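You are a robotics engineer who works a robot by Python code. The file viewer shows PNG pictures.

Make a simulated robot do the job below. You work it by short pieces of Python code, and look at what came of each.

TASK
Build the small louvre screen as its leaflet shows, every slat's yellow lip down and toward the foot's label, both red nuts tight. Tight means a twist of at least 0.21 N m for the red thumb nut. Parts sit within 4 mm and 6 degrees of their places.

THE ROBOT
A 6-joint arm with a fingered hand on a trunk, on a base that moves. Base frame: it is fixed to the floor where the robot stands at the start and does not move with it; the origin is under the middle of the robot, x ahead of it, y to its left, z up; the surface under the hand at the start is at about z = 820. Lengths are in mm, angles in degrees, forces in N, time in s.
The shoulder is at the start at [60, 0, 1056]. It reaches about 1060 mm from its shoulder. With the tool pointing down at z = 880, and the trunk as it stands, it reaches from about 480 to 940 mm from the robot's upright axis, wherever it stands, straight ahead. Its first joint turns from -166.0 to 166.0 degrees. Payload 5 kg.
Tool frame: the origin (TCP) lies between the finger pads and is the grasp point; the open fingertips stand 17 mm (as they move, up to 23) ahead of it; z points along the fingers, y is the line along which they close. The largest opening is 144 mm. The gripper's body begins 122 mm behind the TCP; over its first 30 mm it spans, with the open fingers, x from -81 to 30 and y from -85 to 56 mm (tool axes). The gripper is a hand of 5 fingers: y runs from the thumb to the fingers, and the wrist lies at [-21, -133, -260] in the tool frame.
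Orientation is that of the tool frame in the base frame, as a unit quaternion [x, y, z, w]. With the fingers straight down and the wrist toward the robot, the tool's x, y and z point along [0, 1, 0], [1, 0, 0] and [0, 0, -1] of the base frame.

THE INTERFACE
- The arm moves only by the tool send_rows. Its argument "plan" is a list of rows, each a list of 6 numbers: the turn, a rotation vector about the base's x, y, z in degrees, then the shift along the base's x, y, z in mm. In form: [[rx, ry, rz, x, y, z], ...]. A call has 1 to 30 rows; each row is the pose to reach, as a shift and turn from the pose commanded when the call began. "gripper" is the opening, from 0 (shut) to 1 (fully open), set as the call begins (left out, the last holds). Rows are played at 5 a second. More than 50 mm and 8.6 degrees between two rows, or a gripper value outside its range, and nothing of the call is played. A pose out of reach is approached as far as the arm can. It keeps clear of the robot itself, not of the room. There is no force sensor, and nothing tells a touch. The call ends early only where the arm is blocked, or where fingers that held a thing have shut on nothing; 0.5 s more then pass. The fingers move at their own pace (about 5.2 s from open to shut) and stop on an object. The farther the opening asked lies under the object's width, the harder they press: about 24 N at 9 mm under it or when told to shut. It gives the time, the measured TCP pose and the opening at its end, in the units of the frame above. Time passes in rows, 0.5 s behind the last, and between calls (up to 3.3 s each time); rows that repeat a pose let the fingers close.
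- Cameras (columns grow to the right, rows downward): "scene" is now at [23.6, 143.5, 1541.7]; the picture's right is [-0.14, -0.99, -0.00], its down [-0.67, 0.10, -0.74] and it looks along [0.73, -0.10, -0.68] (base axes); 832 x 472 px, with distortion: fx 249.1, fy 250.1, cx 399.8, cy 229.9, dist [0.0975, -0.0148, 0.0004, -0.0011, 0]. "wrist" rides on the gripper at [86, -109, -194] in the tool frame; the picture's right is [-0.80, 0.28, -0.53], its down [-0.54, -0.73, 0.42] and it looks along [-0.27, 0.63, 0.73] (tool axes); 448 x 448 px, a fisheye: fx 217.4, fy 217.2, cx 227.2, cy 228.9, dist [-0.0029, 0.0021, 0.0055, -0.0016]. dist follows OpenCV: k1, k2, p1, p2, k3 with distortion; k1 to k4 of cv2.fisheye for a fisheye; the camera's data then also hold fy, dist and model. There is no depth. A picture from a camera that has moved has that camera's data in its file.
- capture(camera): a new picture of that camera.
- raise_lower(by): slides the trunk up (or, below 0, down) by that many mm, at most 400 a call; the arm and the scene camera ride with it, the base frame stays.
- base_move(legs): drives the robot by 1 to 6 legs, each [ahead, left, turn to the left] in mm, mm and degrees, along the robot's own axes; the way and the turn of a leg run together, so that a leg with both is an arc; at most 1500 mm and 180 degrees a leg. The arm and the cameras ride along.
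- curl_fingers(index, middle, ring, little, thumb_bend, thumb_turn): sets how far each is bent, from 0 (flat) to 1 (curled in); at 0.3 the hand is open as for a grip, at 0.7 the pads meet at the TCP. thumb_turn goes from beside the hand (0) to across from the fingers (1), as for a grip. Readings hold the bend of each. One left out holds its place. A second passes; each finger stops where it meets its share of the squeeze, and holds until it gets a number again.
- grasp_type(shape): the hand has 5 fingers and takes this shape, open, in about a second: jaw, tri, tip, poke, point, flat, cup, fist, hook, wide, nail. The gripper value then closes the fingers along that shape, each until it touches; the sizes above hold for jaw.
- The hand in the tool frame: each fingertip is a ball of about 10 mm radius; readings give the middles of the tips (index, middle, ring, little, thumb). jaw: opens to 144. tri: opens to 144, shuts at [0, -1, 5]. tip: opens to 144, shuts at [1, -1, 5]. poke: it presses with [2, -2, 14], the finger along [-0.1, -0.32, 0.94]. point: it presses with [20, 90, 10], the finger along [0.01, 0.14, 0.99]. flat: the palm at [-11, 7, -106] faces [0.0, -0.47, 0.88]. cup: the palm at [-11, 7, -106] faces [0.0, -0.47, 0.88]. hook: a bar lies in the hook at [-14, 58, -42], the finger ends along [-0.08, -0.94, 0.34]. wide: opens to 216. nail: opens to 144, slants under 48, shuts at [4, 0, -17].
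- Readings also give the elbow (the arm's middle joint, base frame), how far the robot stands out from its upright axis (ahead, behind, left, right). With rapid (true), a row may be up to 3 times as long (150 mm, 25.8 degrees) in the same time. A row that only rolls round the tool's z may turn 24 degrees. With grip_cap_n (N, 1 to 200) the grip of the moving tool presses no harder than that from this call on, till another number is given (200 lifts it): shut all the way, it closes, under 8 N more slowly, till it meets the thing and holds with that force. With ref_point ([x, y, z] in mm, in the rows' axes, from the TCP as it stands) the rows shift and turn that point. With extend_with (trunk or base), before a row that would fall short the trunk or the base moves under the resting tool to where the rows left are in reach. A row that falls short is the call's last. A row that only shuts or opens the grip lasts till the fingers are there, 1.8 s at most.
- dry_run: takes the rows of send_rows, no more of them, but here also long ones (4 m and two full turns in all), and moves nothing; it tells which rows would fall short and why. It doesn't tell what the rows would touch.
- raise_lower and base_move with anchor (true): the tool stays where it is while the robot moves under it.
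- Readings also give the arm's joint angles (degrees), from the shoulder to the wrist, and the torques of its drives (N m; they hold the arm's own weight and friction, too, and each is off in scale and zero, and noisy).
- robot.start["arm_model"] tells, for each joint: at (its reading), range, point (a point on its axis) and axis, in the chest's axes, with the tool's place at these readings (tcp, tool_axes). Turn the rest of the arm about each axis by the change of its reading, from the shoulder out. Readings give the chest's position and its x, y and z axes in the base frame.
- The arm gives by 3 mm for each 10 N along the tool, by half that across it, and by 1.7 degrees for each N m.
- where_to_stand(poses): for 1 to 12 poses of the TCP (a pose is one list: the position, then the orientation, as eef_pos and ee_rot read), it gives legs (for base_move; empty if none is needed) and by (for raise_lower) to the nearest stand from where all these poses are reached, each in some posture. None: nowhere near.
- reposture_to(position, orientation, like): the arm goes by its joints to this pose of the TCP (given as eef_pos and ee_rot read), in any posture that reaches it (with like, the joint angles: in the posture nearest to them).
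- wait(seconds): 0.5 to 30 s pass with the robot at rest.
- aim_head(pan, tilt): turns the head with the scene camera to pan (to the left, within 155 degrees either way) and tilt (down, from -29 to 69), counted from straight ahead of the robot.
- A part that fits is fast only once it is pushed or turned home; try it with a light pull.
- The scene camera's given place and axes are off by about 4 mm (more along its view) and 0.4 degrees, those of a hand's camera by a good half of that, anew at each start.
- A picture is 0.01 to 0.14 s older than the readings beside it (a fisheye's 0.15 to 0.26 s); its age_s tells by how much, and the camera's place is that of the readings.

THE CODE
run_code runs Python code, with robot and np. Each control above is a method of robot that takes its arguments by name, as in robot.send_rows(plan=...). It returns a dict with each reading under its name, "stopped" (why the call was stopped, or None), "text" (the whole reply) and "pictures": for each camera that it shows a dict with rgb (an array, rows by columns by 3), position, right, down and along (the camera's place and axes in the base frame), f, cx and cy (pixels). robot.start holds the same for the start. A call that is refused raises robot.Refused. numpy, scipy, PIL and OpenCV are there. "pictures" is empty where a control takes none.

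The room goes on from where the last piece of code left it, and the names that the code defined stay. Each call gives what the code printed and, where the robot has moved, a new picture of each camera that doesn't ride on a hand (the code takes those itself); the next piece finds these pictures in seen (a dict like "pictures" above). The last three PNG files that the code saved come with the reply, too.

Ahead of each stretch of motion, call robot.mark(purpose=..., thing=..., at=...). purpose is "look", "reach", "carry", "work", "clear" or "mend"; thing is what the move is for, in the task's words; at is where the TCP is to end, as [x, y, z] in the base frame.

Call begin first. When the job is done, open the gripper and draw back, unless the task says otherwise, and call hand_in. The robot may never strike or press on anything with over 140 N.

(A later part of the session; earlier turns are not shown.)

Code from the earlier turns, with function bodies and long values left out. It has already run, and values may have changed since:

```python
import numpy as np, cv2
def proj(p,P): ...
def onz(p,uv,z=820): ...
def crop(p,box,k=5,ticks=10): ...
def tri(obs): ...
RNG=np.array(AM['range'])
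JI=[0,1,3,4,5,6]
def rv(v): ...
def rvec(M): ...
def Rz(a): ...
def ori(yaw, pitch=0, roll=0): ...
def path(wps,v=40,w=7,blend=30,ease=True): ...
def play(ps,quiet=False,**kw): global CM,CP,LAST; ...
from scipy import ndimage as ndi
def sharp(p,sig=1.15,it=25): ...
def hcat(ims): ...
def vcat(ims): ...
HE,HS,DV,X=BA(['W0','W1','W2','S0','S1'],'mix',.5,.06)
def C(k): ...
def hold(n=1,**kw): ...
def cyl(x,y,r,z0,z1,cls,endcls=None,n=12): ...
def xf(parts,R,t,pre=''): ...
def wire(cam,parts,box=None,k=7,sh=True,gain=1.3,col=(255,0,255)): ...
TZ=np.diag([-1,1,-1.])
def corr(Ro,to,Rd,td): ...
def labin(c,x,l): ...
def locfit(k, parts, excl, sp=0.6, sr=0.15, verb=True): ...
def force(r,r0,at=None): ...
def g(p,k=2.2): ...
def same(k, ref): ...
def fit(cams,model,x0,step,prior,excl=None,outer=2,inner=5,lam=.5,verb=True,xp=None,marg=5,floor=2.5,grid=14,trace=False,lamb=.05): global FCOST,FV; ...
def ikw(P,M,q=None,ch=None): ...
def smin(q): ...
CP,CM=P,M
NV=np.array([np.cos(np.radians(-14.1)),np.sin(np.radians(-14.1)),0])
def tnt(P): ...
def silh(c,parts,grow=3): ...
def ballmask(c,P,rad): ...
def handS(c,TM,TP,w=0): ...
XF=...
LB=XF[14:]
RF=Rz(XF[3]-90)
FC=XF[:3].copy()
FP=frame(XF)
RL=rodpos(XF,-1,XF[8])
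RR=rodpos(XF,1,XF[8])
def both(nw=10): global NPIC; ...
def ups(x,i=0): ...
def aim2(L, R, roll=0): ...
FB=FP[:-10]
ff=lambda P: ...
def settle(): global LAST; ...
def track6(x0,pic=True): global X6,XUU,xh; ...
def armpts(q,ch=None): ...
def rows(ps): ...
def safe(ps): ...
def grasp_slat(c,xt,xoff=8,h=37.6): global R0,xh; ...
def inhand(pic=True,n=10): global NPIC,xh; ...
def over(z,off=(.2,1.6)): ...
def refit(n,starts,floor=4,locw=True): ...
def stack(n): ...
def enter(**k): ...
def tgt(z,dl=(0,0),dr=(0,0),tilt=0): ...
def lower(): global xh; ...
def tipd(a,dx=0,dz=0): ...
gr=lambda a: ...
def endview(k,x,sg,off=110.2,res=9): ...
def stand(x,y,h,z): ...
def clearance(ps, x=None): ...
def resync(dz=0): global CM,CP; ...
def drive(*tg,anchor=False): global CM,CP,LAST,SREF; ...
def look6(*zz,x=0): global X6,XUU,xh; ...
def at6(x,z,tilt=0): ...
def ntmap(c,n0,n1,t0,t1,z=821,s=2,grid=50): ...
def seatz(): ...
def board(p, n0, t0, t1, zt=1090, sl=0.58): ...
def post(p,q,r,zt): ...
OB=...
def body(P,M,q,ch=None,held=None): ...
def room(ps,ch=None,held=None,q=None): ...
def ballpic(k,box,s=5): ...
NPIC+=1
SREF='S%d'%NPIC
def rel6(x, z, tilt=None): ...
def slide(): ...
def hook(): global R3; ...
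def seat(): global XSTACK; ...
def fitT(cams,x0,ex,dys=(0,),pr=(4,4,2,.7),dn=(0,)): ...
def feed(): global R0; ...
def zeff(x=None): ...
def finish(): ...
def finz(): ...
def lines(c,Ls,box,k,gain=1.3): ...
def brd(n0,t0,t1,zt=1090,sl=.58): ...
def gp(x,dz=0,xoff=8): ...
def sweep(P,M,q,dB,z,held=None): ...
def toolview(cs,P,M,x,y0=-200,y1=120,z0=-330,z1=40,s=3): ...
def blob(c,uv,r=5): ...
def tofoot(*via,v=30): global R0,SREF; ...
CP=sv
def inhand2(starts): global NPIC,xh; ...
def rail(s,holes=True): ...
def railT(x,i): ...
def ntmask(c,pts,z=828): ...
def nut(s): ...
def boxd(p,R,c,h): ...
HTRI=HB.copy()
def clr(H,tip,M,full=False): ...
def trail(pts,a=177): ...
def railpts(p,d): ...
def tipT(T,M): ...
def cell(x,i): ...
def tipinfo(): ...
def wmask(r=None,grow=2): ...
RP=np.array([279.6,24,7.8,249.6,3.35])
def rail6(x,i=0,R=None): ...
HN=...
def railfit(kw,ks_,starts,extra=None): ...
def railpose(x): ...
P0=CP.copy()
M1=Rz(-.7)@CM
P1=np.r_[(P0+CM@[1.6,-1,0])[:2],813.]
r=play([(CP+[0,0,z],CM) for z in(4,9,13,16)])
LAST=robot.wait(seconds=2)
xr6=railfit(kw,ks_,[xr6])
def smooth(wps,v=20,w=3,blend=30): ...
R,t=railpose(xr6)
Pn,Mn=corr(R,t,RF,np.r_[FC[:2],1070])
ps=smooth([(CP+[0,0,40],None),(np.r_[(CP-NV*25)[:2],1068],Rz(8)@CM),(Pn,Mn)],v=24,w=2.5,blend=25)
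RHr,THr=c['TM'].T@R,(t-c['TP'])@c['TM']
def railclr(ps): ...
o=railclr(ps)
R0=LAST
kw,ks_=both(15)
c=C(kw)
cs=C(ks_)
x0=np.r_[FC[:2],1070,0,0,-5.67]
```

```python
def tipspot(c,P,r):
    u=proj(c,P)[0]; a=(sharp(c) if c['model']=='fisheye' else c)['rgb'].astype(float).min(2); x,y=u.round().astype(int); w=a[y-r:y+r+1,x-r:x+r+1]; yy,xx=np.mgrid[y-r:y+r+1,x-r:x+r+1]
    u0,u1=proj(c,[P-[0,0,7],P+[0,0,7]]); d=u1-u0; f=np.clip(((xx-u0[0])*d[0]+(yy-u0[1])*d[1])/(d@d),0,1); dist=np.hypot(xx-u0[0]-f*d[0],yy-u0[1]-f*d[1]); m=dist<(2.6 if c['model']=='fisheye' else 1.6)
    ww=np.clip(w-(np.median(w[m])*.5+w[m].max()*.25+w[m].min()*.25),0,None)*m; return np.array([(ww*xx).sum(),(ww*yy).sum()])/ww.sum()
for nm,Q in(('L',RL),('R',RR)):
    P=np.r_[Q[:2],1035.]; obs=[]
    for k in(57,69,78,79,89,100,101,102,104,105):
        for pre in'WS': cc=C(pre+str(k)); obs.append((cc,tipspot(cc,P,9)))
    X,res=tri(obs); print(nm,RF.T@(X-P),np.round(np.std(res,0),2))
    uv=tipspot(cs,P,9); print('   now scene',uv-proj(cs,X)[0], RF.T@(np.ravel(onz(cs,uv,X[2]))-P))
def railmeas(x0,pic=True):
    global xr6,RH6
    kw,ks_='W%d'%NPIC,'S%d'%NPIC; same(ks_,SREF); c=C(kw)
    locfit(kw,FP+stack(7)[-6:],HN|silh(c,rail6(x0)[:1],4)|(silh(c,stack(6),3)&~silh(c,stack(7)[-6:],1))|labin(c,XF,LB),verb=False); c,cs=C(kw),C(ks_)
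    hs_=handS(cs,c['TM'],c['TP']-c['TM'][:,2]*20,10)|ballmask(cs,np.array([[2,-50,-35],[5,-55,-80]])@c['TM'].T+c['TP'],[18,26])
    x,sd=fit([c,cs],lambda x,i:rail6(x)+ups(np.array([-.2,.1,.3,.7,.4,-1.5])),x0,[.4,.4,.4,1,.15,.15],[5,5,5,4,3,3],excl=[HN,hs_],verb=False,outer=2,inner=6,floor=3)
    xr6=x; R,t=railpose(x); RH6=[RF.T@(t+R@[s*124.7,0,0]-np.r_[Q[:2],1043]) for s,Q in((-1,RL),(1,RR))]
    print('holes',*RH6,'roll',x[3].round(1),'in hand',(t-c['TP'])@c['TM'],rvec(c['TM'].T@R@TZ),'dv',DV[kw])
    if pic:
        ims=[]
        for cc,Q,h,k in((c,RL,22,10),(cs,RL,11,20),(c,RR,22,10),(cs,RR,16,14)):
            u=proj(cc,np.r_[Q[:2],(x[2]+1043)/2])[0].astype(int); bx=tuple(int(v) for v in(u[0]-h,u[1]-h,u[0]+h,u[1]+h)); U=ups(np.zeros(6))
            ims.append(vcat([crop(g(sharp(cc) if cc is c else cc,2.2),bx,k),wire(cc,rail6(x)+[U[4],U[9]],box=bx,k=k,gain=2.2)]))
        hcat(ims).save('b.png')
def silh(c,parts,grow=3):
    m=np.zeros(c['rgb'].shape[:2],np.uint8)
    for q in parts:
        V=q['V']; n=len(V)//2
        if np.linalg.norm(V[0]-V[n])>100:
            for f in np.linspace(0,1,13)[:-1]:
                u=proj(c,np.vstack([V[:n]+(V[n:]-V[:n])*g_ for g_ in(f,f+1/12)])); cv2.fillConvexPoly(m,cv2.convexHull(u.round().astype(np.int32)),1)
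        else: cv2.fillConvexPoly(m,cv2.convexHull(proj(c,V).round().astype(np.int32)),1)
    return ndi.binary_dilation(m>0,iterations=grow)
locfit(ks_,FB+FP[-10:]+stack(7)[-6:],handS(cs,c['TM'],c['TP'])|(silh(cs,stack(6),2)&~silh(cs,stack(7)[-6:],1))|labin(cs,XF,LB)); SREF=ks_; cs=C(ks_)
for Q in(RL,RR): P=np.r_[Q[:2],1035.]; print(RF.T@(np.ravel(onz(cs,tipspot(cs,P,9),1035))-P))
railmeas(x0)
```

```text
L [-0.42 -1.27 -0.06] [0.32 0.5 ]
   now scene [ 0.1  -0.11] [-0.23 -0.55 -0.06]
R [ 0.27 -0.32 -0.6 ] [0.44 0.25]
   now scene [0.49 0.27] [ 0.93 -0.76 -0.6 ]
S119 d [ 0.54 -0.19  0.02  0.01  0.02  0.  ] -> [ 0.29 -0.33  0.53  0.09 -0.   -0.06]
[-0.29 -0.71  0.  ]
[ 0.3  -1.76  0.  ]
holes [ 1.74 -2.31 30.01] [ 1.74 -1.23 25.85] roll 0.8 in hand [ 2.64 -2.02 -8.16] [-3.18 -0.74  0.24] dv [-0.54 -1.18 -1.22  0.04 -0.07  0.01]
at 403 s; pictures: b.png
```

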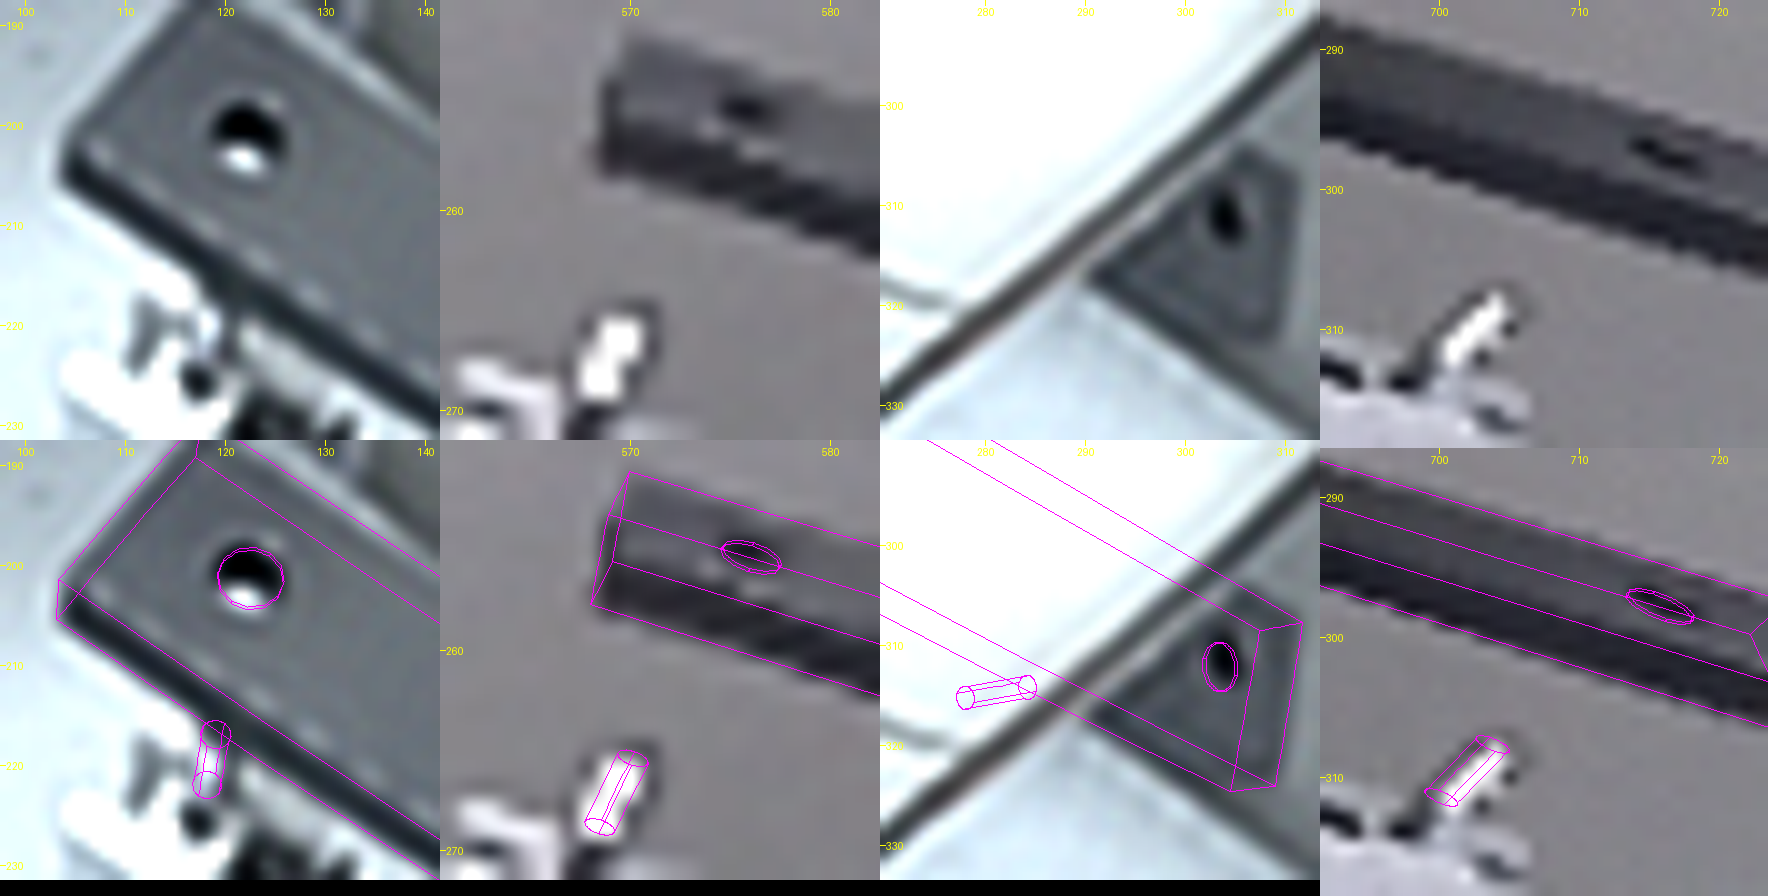

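```python
def railx(L,R):
    a=np.r_[RL[:2],1043]+RF@np.array(L,float); b=np.r_[RR[:2],1043]+RF@np.array(R,float); d=b-a
    return np.r_[(a+b)/2,0,-np.degrees(np.arcsin(d[2]/np.linalg.norm(d))),np.degrees(np.arctan2(d[1],d[0]))+90]
def railto(L,R):
    x=railx(L,R); x[3]=xr6[3]*.5; return corr(*railpose(xr6),*railpose(x))
TL,TR=np.array([0,-.2,0]),np.array([0,.2,0])
play(smooth([railto(TL+[0,0,4],TR+[0,0,6.5])],v=8,w=1)); settle(); R0=LAST
both(15); railmeas(railx(TL+[0,0,4],TR+[0,0,6.5]))
```

```text
t 404.6 stop None pos [ 788.1 -188.  1040.1] dP [-0.63 -0.9  -1.46] dR [0.07 0.03 0.23] w 17.6 q [10.5, 20.8, 0.0, 79.6, -9.8, 53.2, -21.2] tq [0.5, -32.95, -0.18, -16.26, 0.62, -1.71, 0.21] chest [43.1, -97.5, 1027.5]
holes [ 0.11 -0.53  4.51] [0.14 0.21 6.99] roll -0.2 in hand [ 2.73 -1.91 -8.19] [-2.74 -0.98  0.26] dv [-0.56 -1.29 -0.43  0.26  0.   -0.09]
at 405 s; pictures: scene, b.png
```

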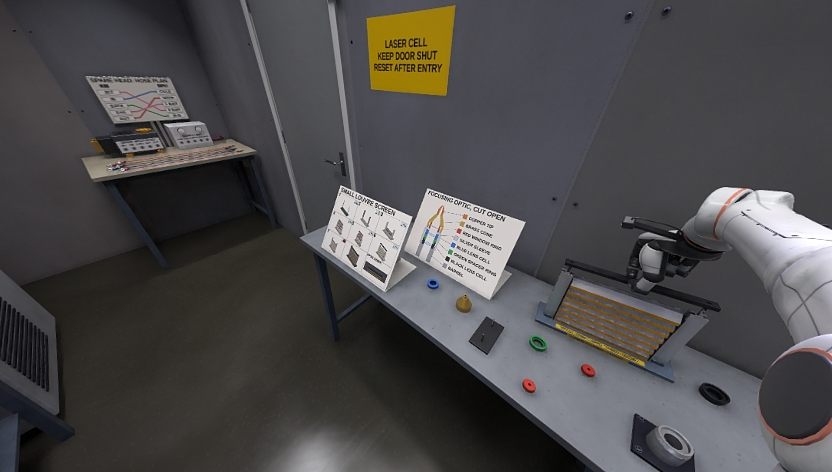

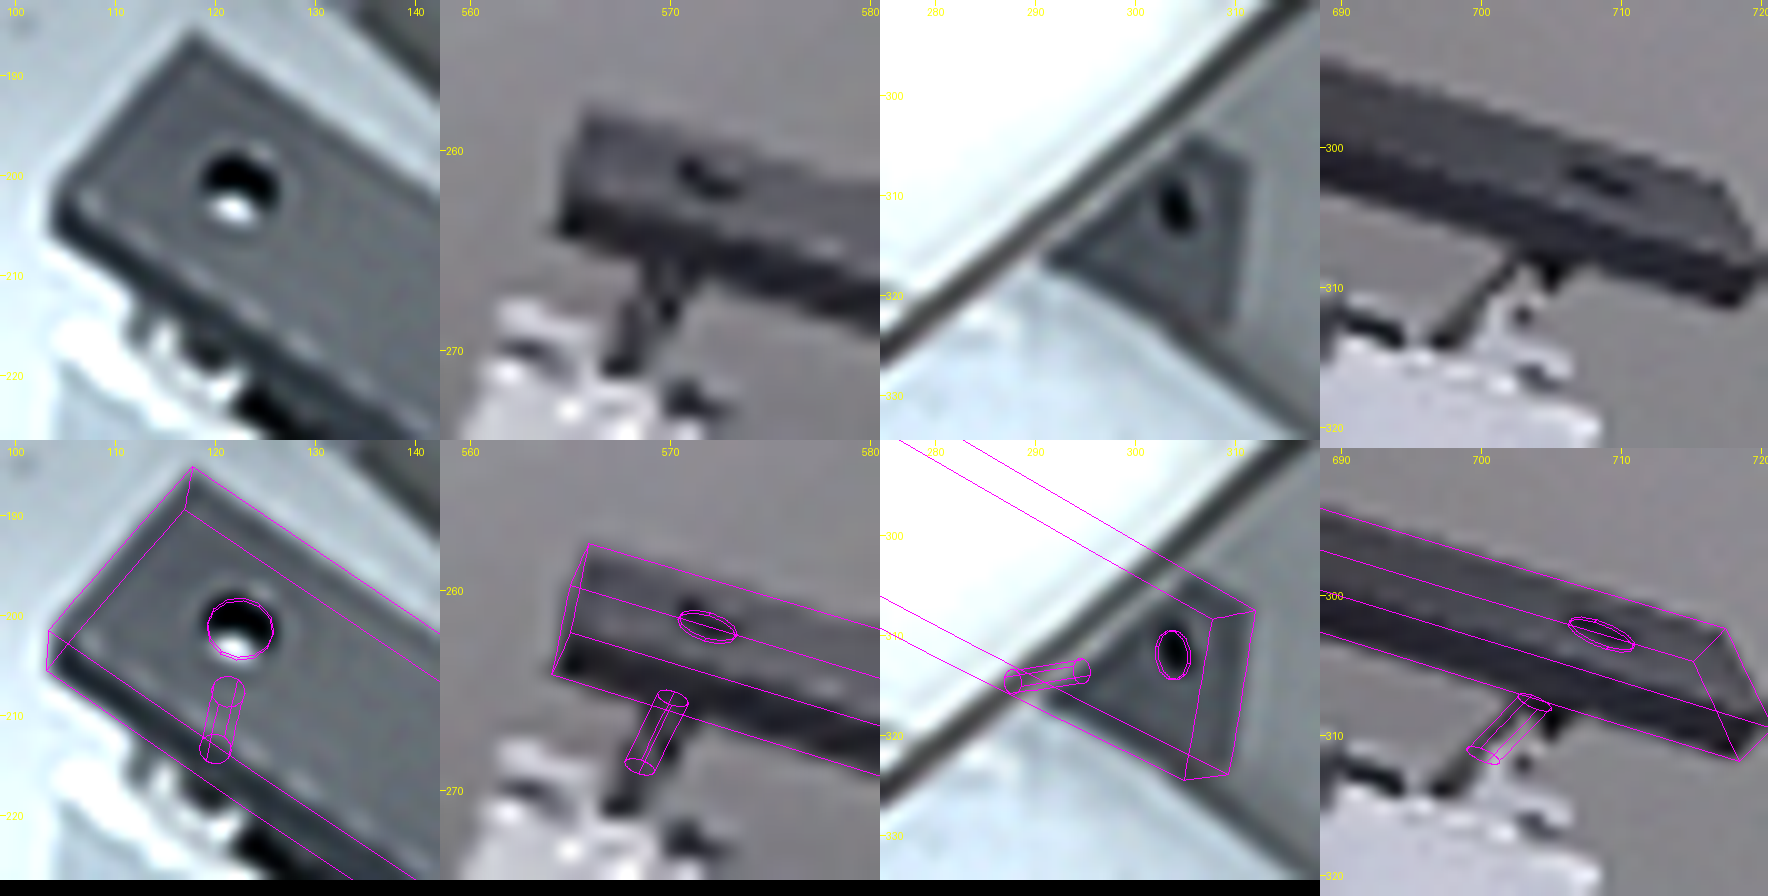

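```python
P1,M1=railto(TL+[0,0,4.5],TR+[0,0,7])
play([(P1-[0,0,z],CM) for z in(1.5,3.5,5.5,7,8)]); settle(); print(force(LAST,R0))
both(15); railmeas(railx(TL+[0,0,-2],TR+[0,0,-1]))
```

```text
t 406.4 stop None pos [ 788.2 -187.5 1032.8] dP [-0.71 -0.5  -0.77] dR [0.07 0.03 0.23] w 17.6 q [10.5, 20.9, 0.0, 80.6, -9.3, 51.8, -20.9] tq [0.23, -32.18, 0.04, -16.26, 0.63, -1.65, 0.2] chest [43.0, -97.4, 1027.5]
[ 0.06 -0.05 -0.14]
holes [-0.04 -0.88 -3.62] [-0.01  0.69 -1.65] roll -0.4 in hand [ 2.5  -1.9  -8.34] [-2.43 -0.83  0.19] dv [-0.69 -1.14 -1.12  0.27 -0.09  0.06]
at 407 s; pictures: scene, b.png
```

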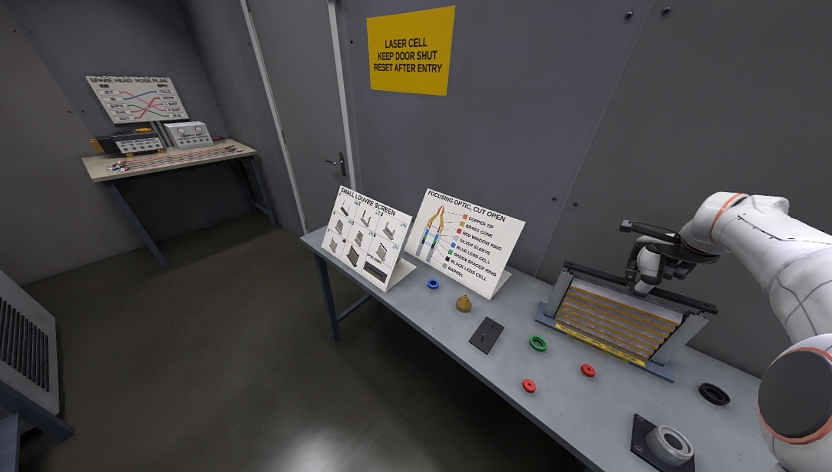

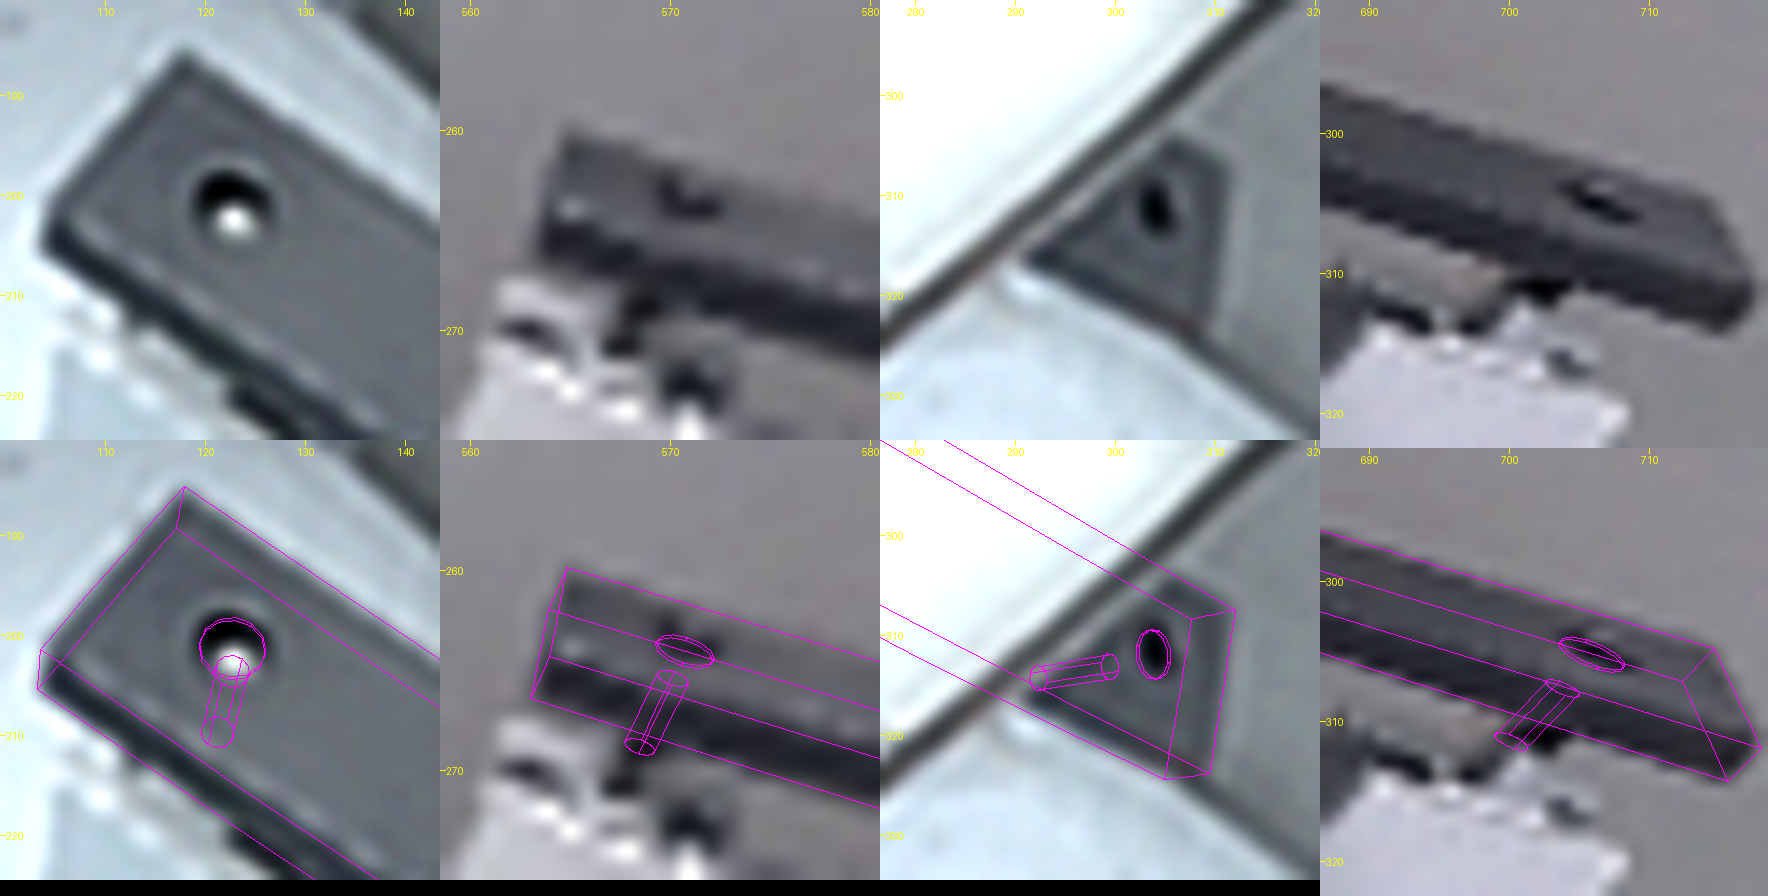

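```python
play([railto(TL+[0,-.2,z],TR+[0,.2,z+d]) for z,d in((-5.5,1.8),(-8.5,1.5),(-11,1.2))]); settle(); print(force(LAST,R0))
both(12); railmeas(railx(TL+[0,0,-11],TR+[0,0,-9]))
if RH6[1][2]<-6.5:
    play([railto(TL+[0,-.2,z],TR+[0,.2,z+d]) for z,d in((-14,.8),(-18,.5),(-21.5,.2),(-24,0),(-26,0))]); settle(); print(force(LAST,R0),LAST['width'])
    both(12); railmeas(railx(TL+[0,0,-25],TR+[0,0,-25]))
```

```text
t 407.8 stop None pos [ 786.8 -186.6 1024.3] dP [-2.23  0.42 -1.51] dR [-0.02  0.34 -0.17] w 17.6 q [10.4, 21.1, 0.0, 81.4, -9.4, 50.7, -19.8] tq [-0.65, -32.81, -0.35, -16.1, 0.78, -1.59, 0.19] chest [43.0, -97.5, 1027.5]
[ 0.1  -0.93  0.1 ]
holes [ 0.37  0.03 -9.74] [  0.41   0.08 -10.09] roll -0.5 in hand [ 2.55 -1.41 -8.02] [-2.42 -0.42 -0.05] dv [-1.   -1.7  -0.25  0.32 -0.06 -0.03]
t 409.5 stop None pos [ 788.3 -186.4 1012.7] dP [-0.74  0.23  2.96] dR [-0.04 -0.32 -0.18] w 17.6 q [10.4, 21.0, 0.0, 83.6, -8.2, 47.2, -19.1] tq [-0.72, -26.33, 0.11, -12.55, 0.52, -1.21, 0.23] chest [42.5, -97.4, 1027.7]
[-1.45 -0.21  7.79] 17.6
holes [ -1.21   3.22 -26.17] [ -1.21   0.89 -22.58] roll 4.8 in hand [ 3.31  0.29 -5.77] [-6.65 -1.17  0.54] dv [-0.34 -1.18 -0.26  0.24 -0.07 -0.04]
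at 410 s; pictures: scene, b.png
```

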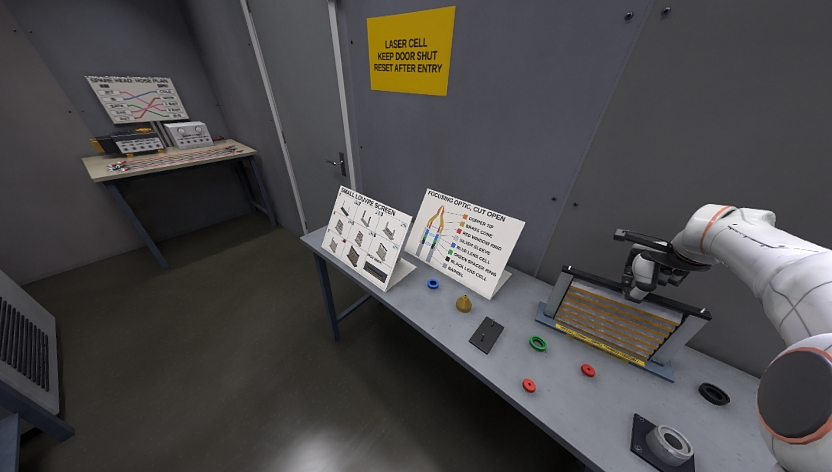

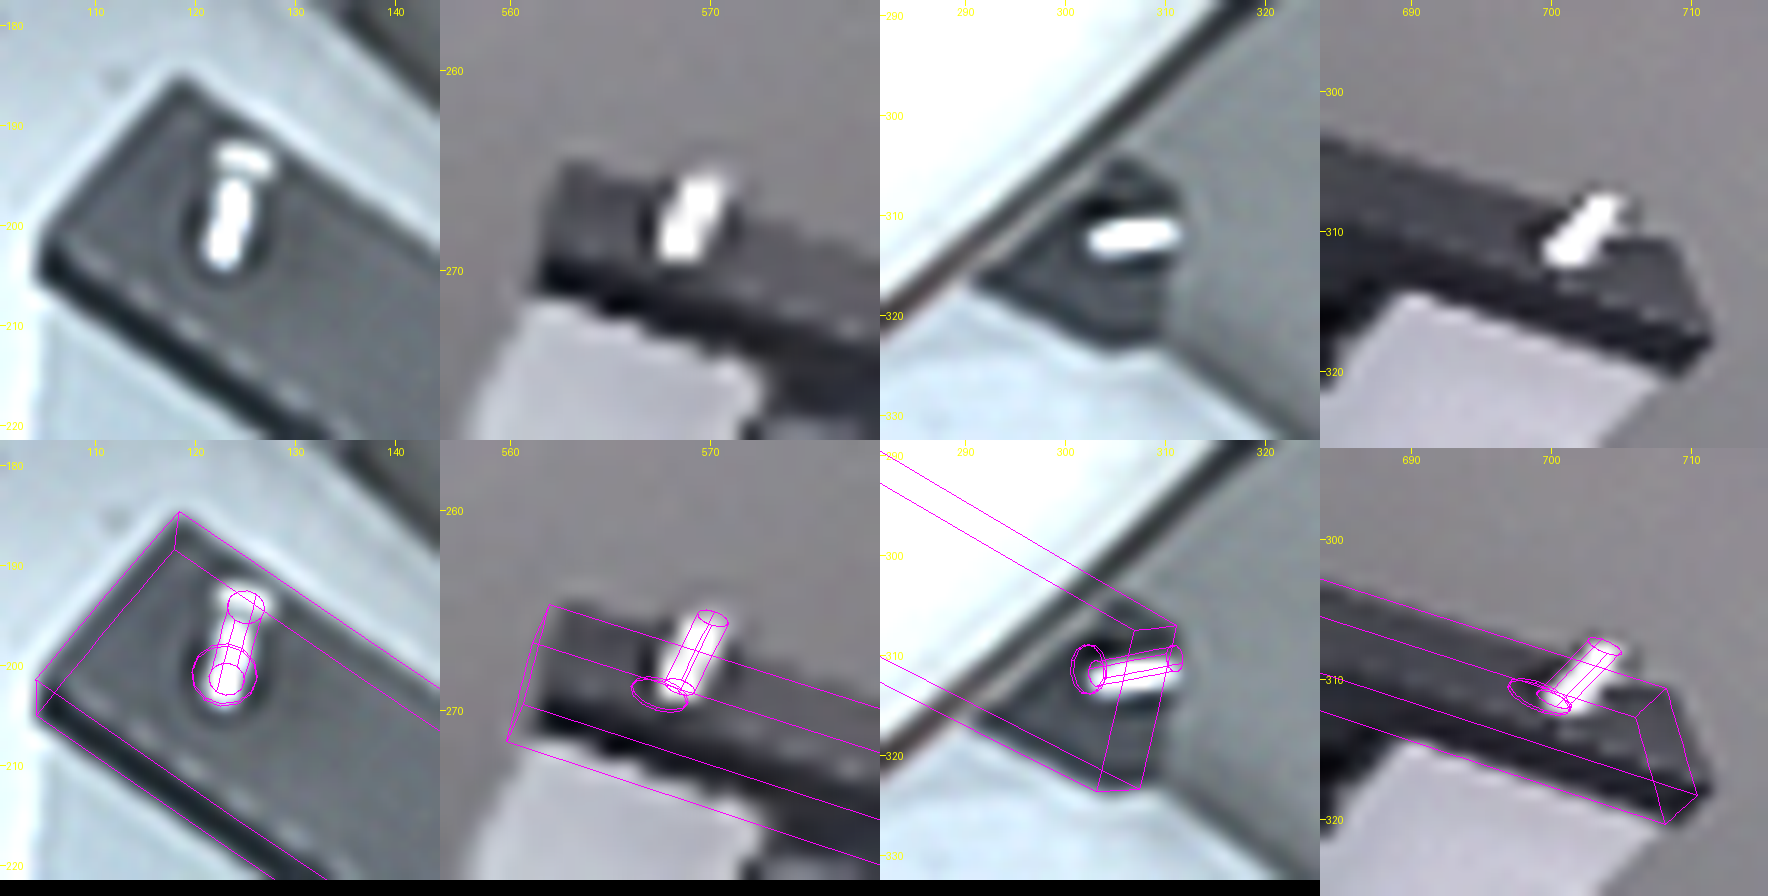

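```python
c,cs=C('W%d'%NPIC),C('S%d'%NPIC)
def railF(x,i=0): return xf(rail(RP,False),Rz(x[5]-90)@rv([x[3],x[4],0]),np.array(x[:3]))+ups(np.array([-.2,.1,.3,.7,.4,-1.5]))
hs_=handS(cs,c['TM'],c['TP']-c['TM'][:,2]*20,10)|ballmask(cs,np.array([[2,-50,-35],[5,-55,-80]])@c['TM'].T+c['TP'],[18,26])
XRAIL,sd=fit([c,cs],railF,railx([0,0,-22],[0,0,-22]),[.4,.4,.4,1,.15,.15],[2,2,3,1,1,1],excl=[HN,hs_],floor=3)
def nutT(x,i): return [cyl(x[0],x[1],x[2],x[3],x[4],'ns','nt',20),cyl(x[0],x[1],x[5],x[4]-.5,x[4]+.05,'nh')]
cams=[C(k) for k in('W42','W41','W52','W65','W66','W23','S113','S106','S30','W106')]
xn2,sd=fit(cams,nutT,[649.2,-155.6,14.5,821,835,2.5],[.4,.4,.3,.5,.5,.3],[3,3,2,5,5,1],outer=3)
vcat([hcat([wire(cc,nutT(xn2,0),k=7,gain=1.1) for cc in cams[j:j+5]]) for j in(0,5)]).save('a.png')
cams=[C(k) for k in('W27','W26','W12','W4','S113','S106','S67')]
xn1,sd=fit(cams,nutT,[528.2,-25.3,14.5,821,835,2.5],[.4,.4,.3,.5,.5,.3],[3,3,2,5,5,1],outer=3)
ims=[]
for k,P in(('W27',xn1),('W66',xn2),('W106',xn2),('W110',xn2),('W74',xn2)):
    cc=C(k); u=proj(cc,np.r_[P[:2],828])[0].astype(int); ims.append(crop(g(sharp(cc),1.6),(u[0]-15,u[1]-15,u[0]+15,u[1]+15),11,0))
hcat(ims).save('b.png')
```

```text
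x [ 787.97 -185.32 1019.52    2.84   -0.05   -5.73] 
sd [0.08 0.07 0.09 0.31 0.04 0.04] 
last 0.28 cost 5869.6 [3.0, 3.0]
x [ 649.12 -155.54   13.57  824.98  837.05    2.84] 
sd [0.02 0.02 0.02 0.1  0.05 0.04] 
last 0.07 cost 2676.9 [2.5, 2.5, 2.5, 3.4, 3.7, 3.3, 4.5, 3.9, 4.0, 3.3]
x [528.49 -25.35  13.63 824.22 837.44   2.93] 
sd [0.04 0.05 0.04 0.12 0.09 0.22] 
last 0.46 cost 1270.7 [3.9, 3.4, 2.5, 2.7, 4.3, 4.3, 4.4]
at 410 s; pictures: a.png, b.png
```

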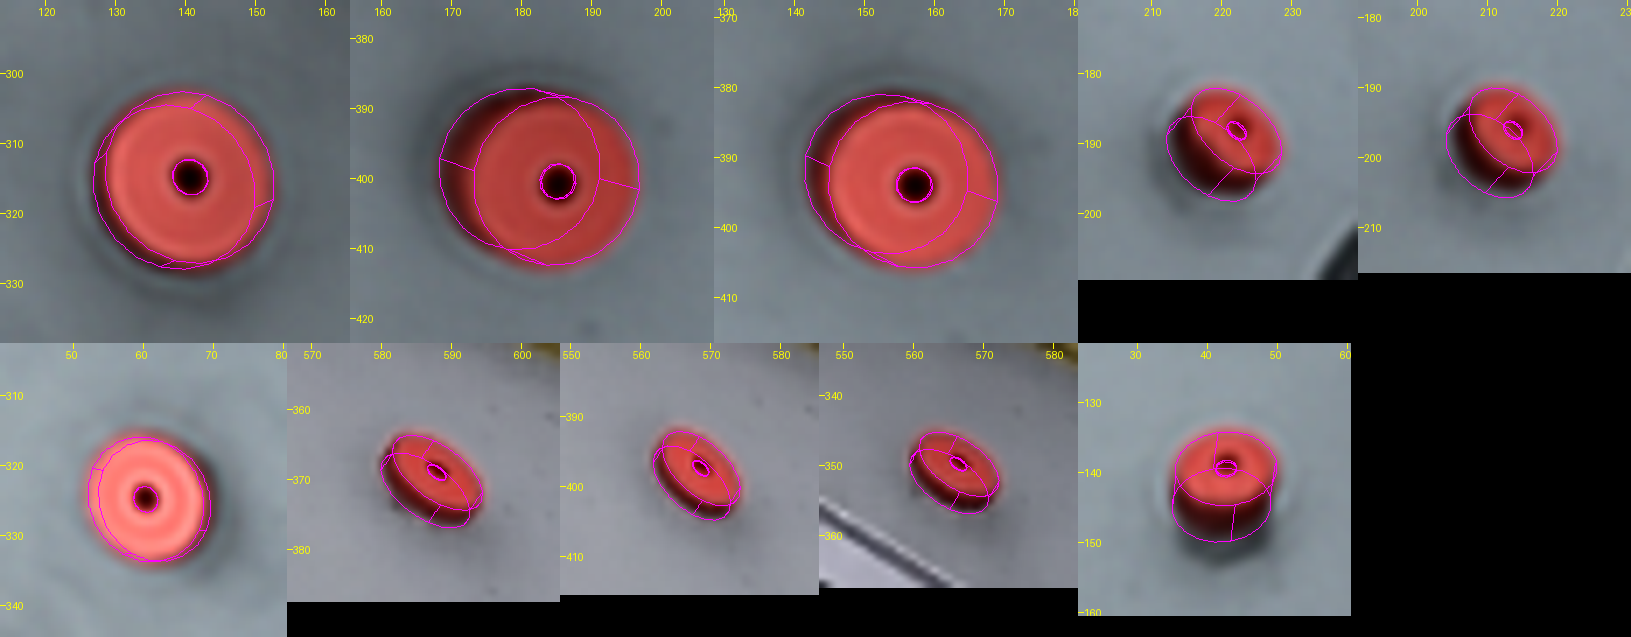

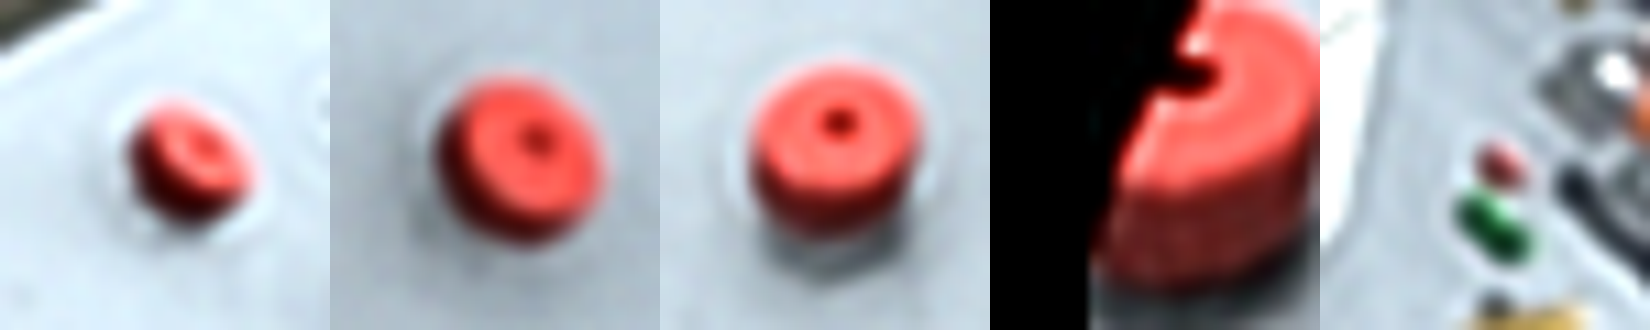

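```python
HB=HTRI
def yawrange(Q,ch,z=1050,p=3,verb=False):
    P=np.r_[Q[:2],z]; q0,e=ikw(P,ori(-10,p),np.array([10,21,0,83,-8,47,-19.]),ch); out=[]
    for sg in(1,-1):
        q=q0; y=-10
        while True:
            q1,e=ikw(P,ori(y+sg*5,p),q,ch); B=body(P,ori(y+sg*5,p),q1,ch); w=min((OB[k](B[:,:3])-B[:,3]).min() for k in('wall','foc')); mg=min((q1-RNG[:,0])[JI].min(),(RNG[:,1]-q1)[JI].min())
            why='ik' if e>.5 else 'lim' if mg<8 else 'wall' if w<25 else 'sing' if smin(q1)<25 else None
            if why: break
            q=q1; y+=sg*5
        out.append((y,why))
    return out
for b in((42,-97),(100,-110),(130,-50),(70,-220)):
    for z in(1027,1100,1170): print(b,tnt(np.array(b,float)).round(),z,'L',yawrange(RL,stand(*b,.4,z)),'R',yawrange(RR,stand(*b,.4,z)))
```

```text
(42, -97) [ 64. -84.] 1027 L [(80, 'sing'), (-90, 'sing')] R [(55, 'sing'), (-100, 'wall')]
(42, -97) [ 64. -84.] 1100 L [(90, 'sing'), (-95, 'sing')] R [(65, 'sing'), (-100, 'wall')]
(42, -97) [ 64. -84.] 1170 L [(95, 'sing'), (-105, 'sing')] R [(70, 'sing'), (-100, 'wall')]
(100, -110) [124. -82.] 1027 L [(100, 'wall'), (-105, 'sing')] R [(80, 'lim'), (-100, 'wall')]
(100, -110) [124. -82.] 1100 L [(100, 'wall'), (-115, 'sing')] R [(85, 'lim'), (-100, 'wall')]
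(100, -110) [124. -82.] 1170 L [(100, 'wall'), (-120, 'wall')] R [(85, 'wall'), (-100, 'wall')]
(130, -50) [138. -17.] 1027 L [(100, 'lim'), (-120, 'ik')] R [(75, 'lim'), (-100, 'wall')]
(130, -50) [138. -17.] 1100 L [(100, 'wall'), (-120, 'wall')] R [(80, 'lim'), (-100, 'wall')]
(130, -50) [138. -17.] 1170 L [(-10, 'sing'), (-120, 'wall')] R [(85, 'lim'), (-100, 'wall')]
(70, -220) [ 121. -196.] 1027 L [(95, 'sing'), (-80, 'sing')] R [(85, 'wall'), (-100, 'wall')]
(70, -220) [ 121. -196.] 1100 L [(100, 'wall'), (-90, 'sing')] R [(85, 'wall'), (-100, 'wall')]
(70, -220) [ 121. -196.] 1170 L [(100, 'wall'), (-95, 'sing')] R [(85, 'wall'), (-100, 'wall')]
at 410 s; pictures: none, as the robot has not moved
```

```python
import inspect, time
from PIL import Image
s=robot.capture(camera='scene')['pictures']['scene']['rgb']; w=robot.capture(camera='wrist')['pictures']['wrist']['rgb']
Image.fromarray(s).resize((1664,944),Image.LANCZOS).save('s.png'); Image.fromarray(w).resize((896,896),Image.LANCZOS).save('w.png')
```

```text
at 410 s; pictures: s.png, w.png
```

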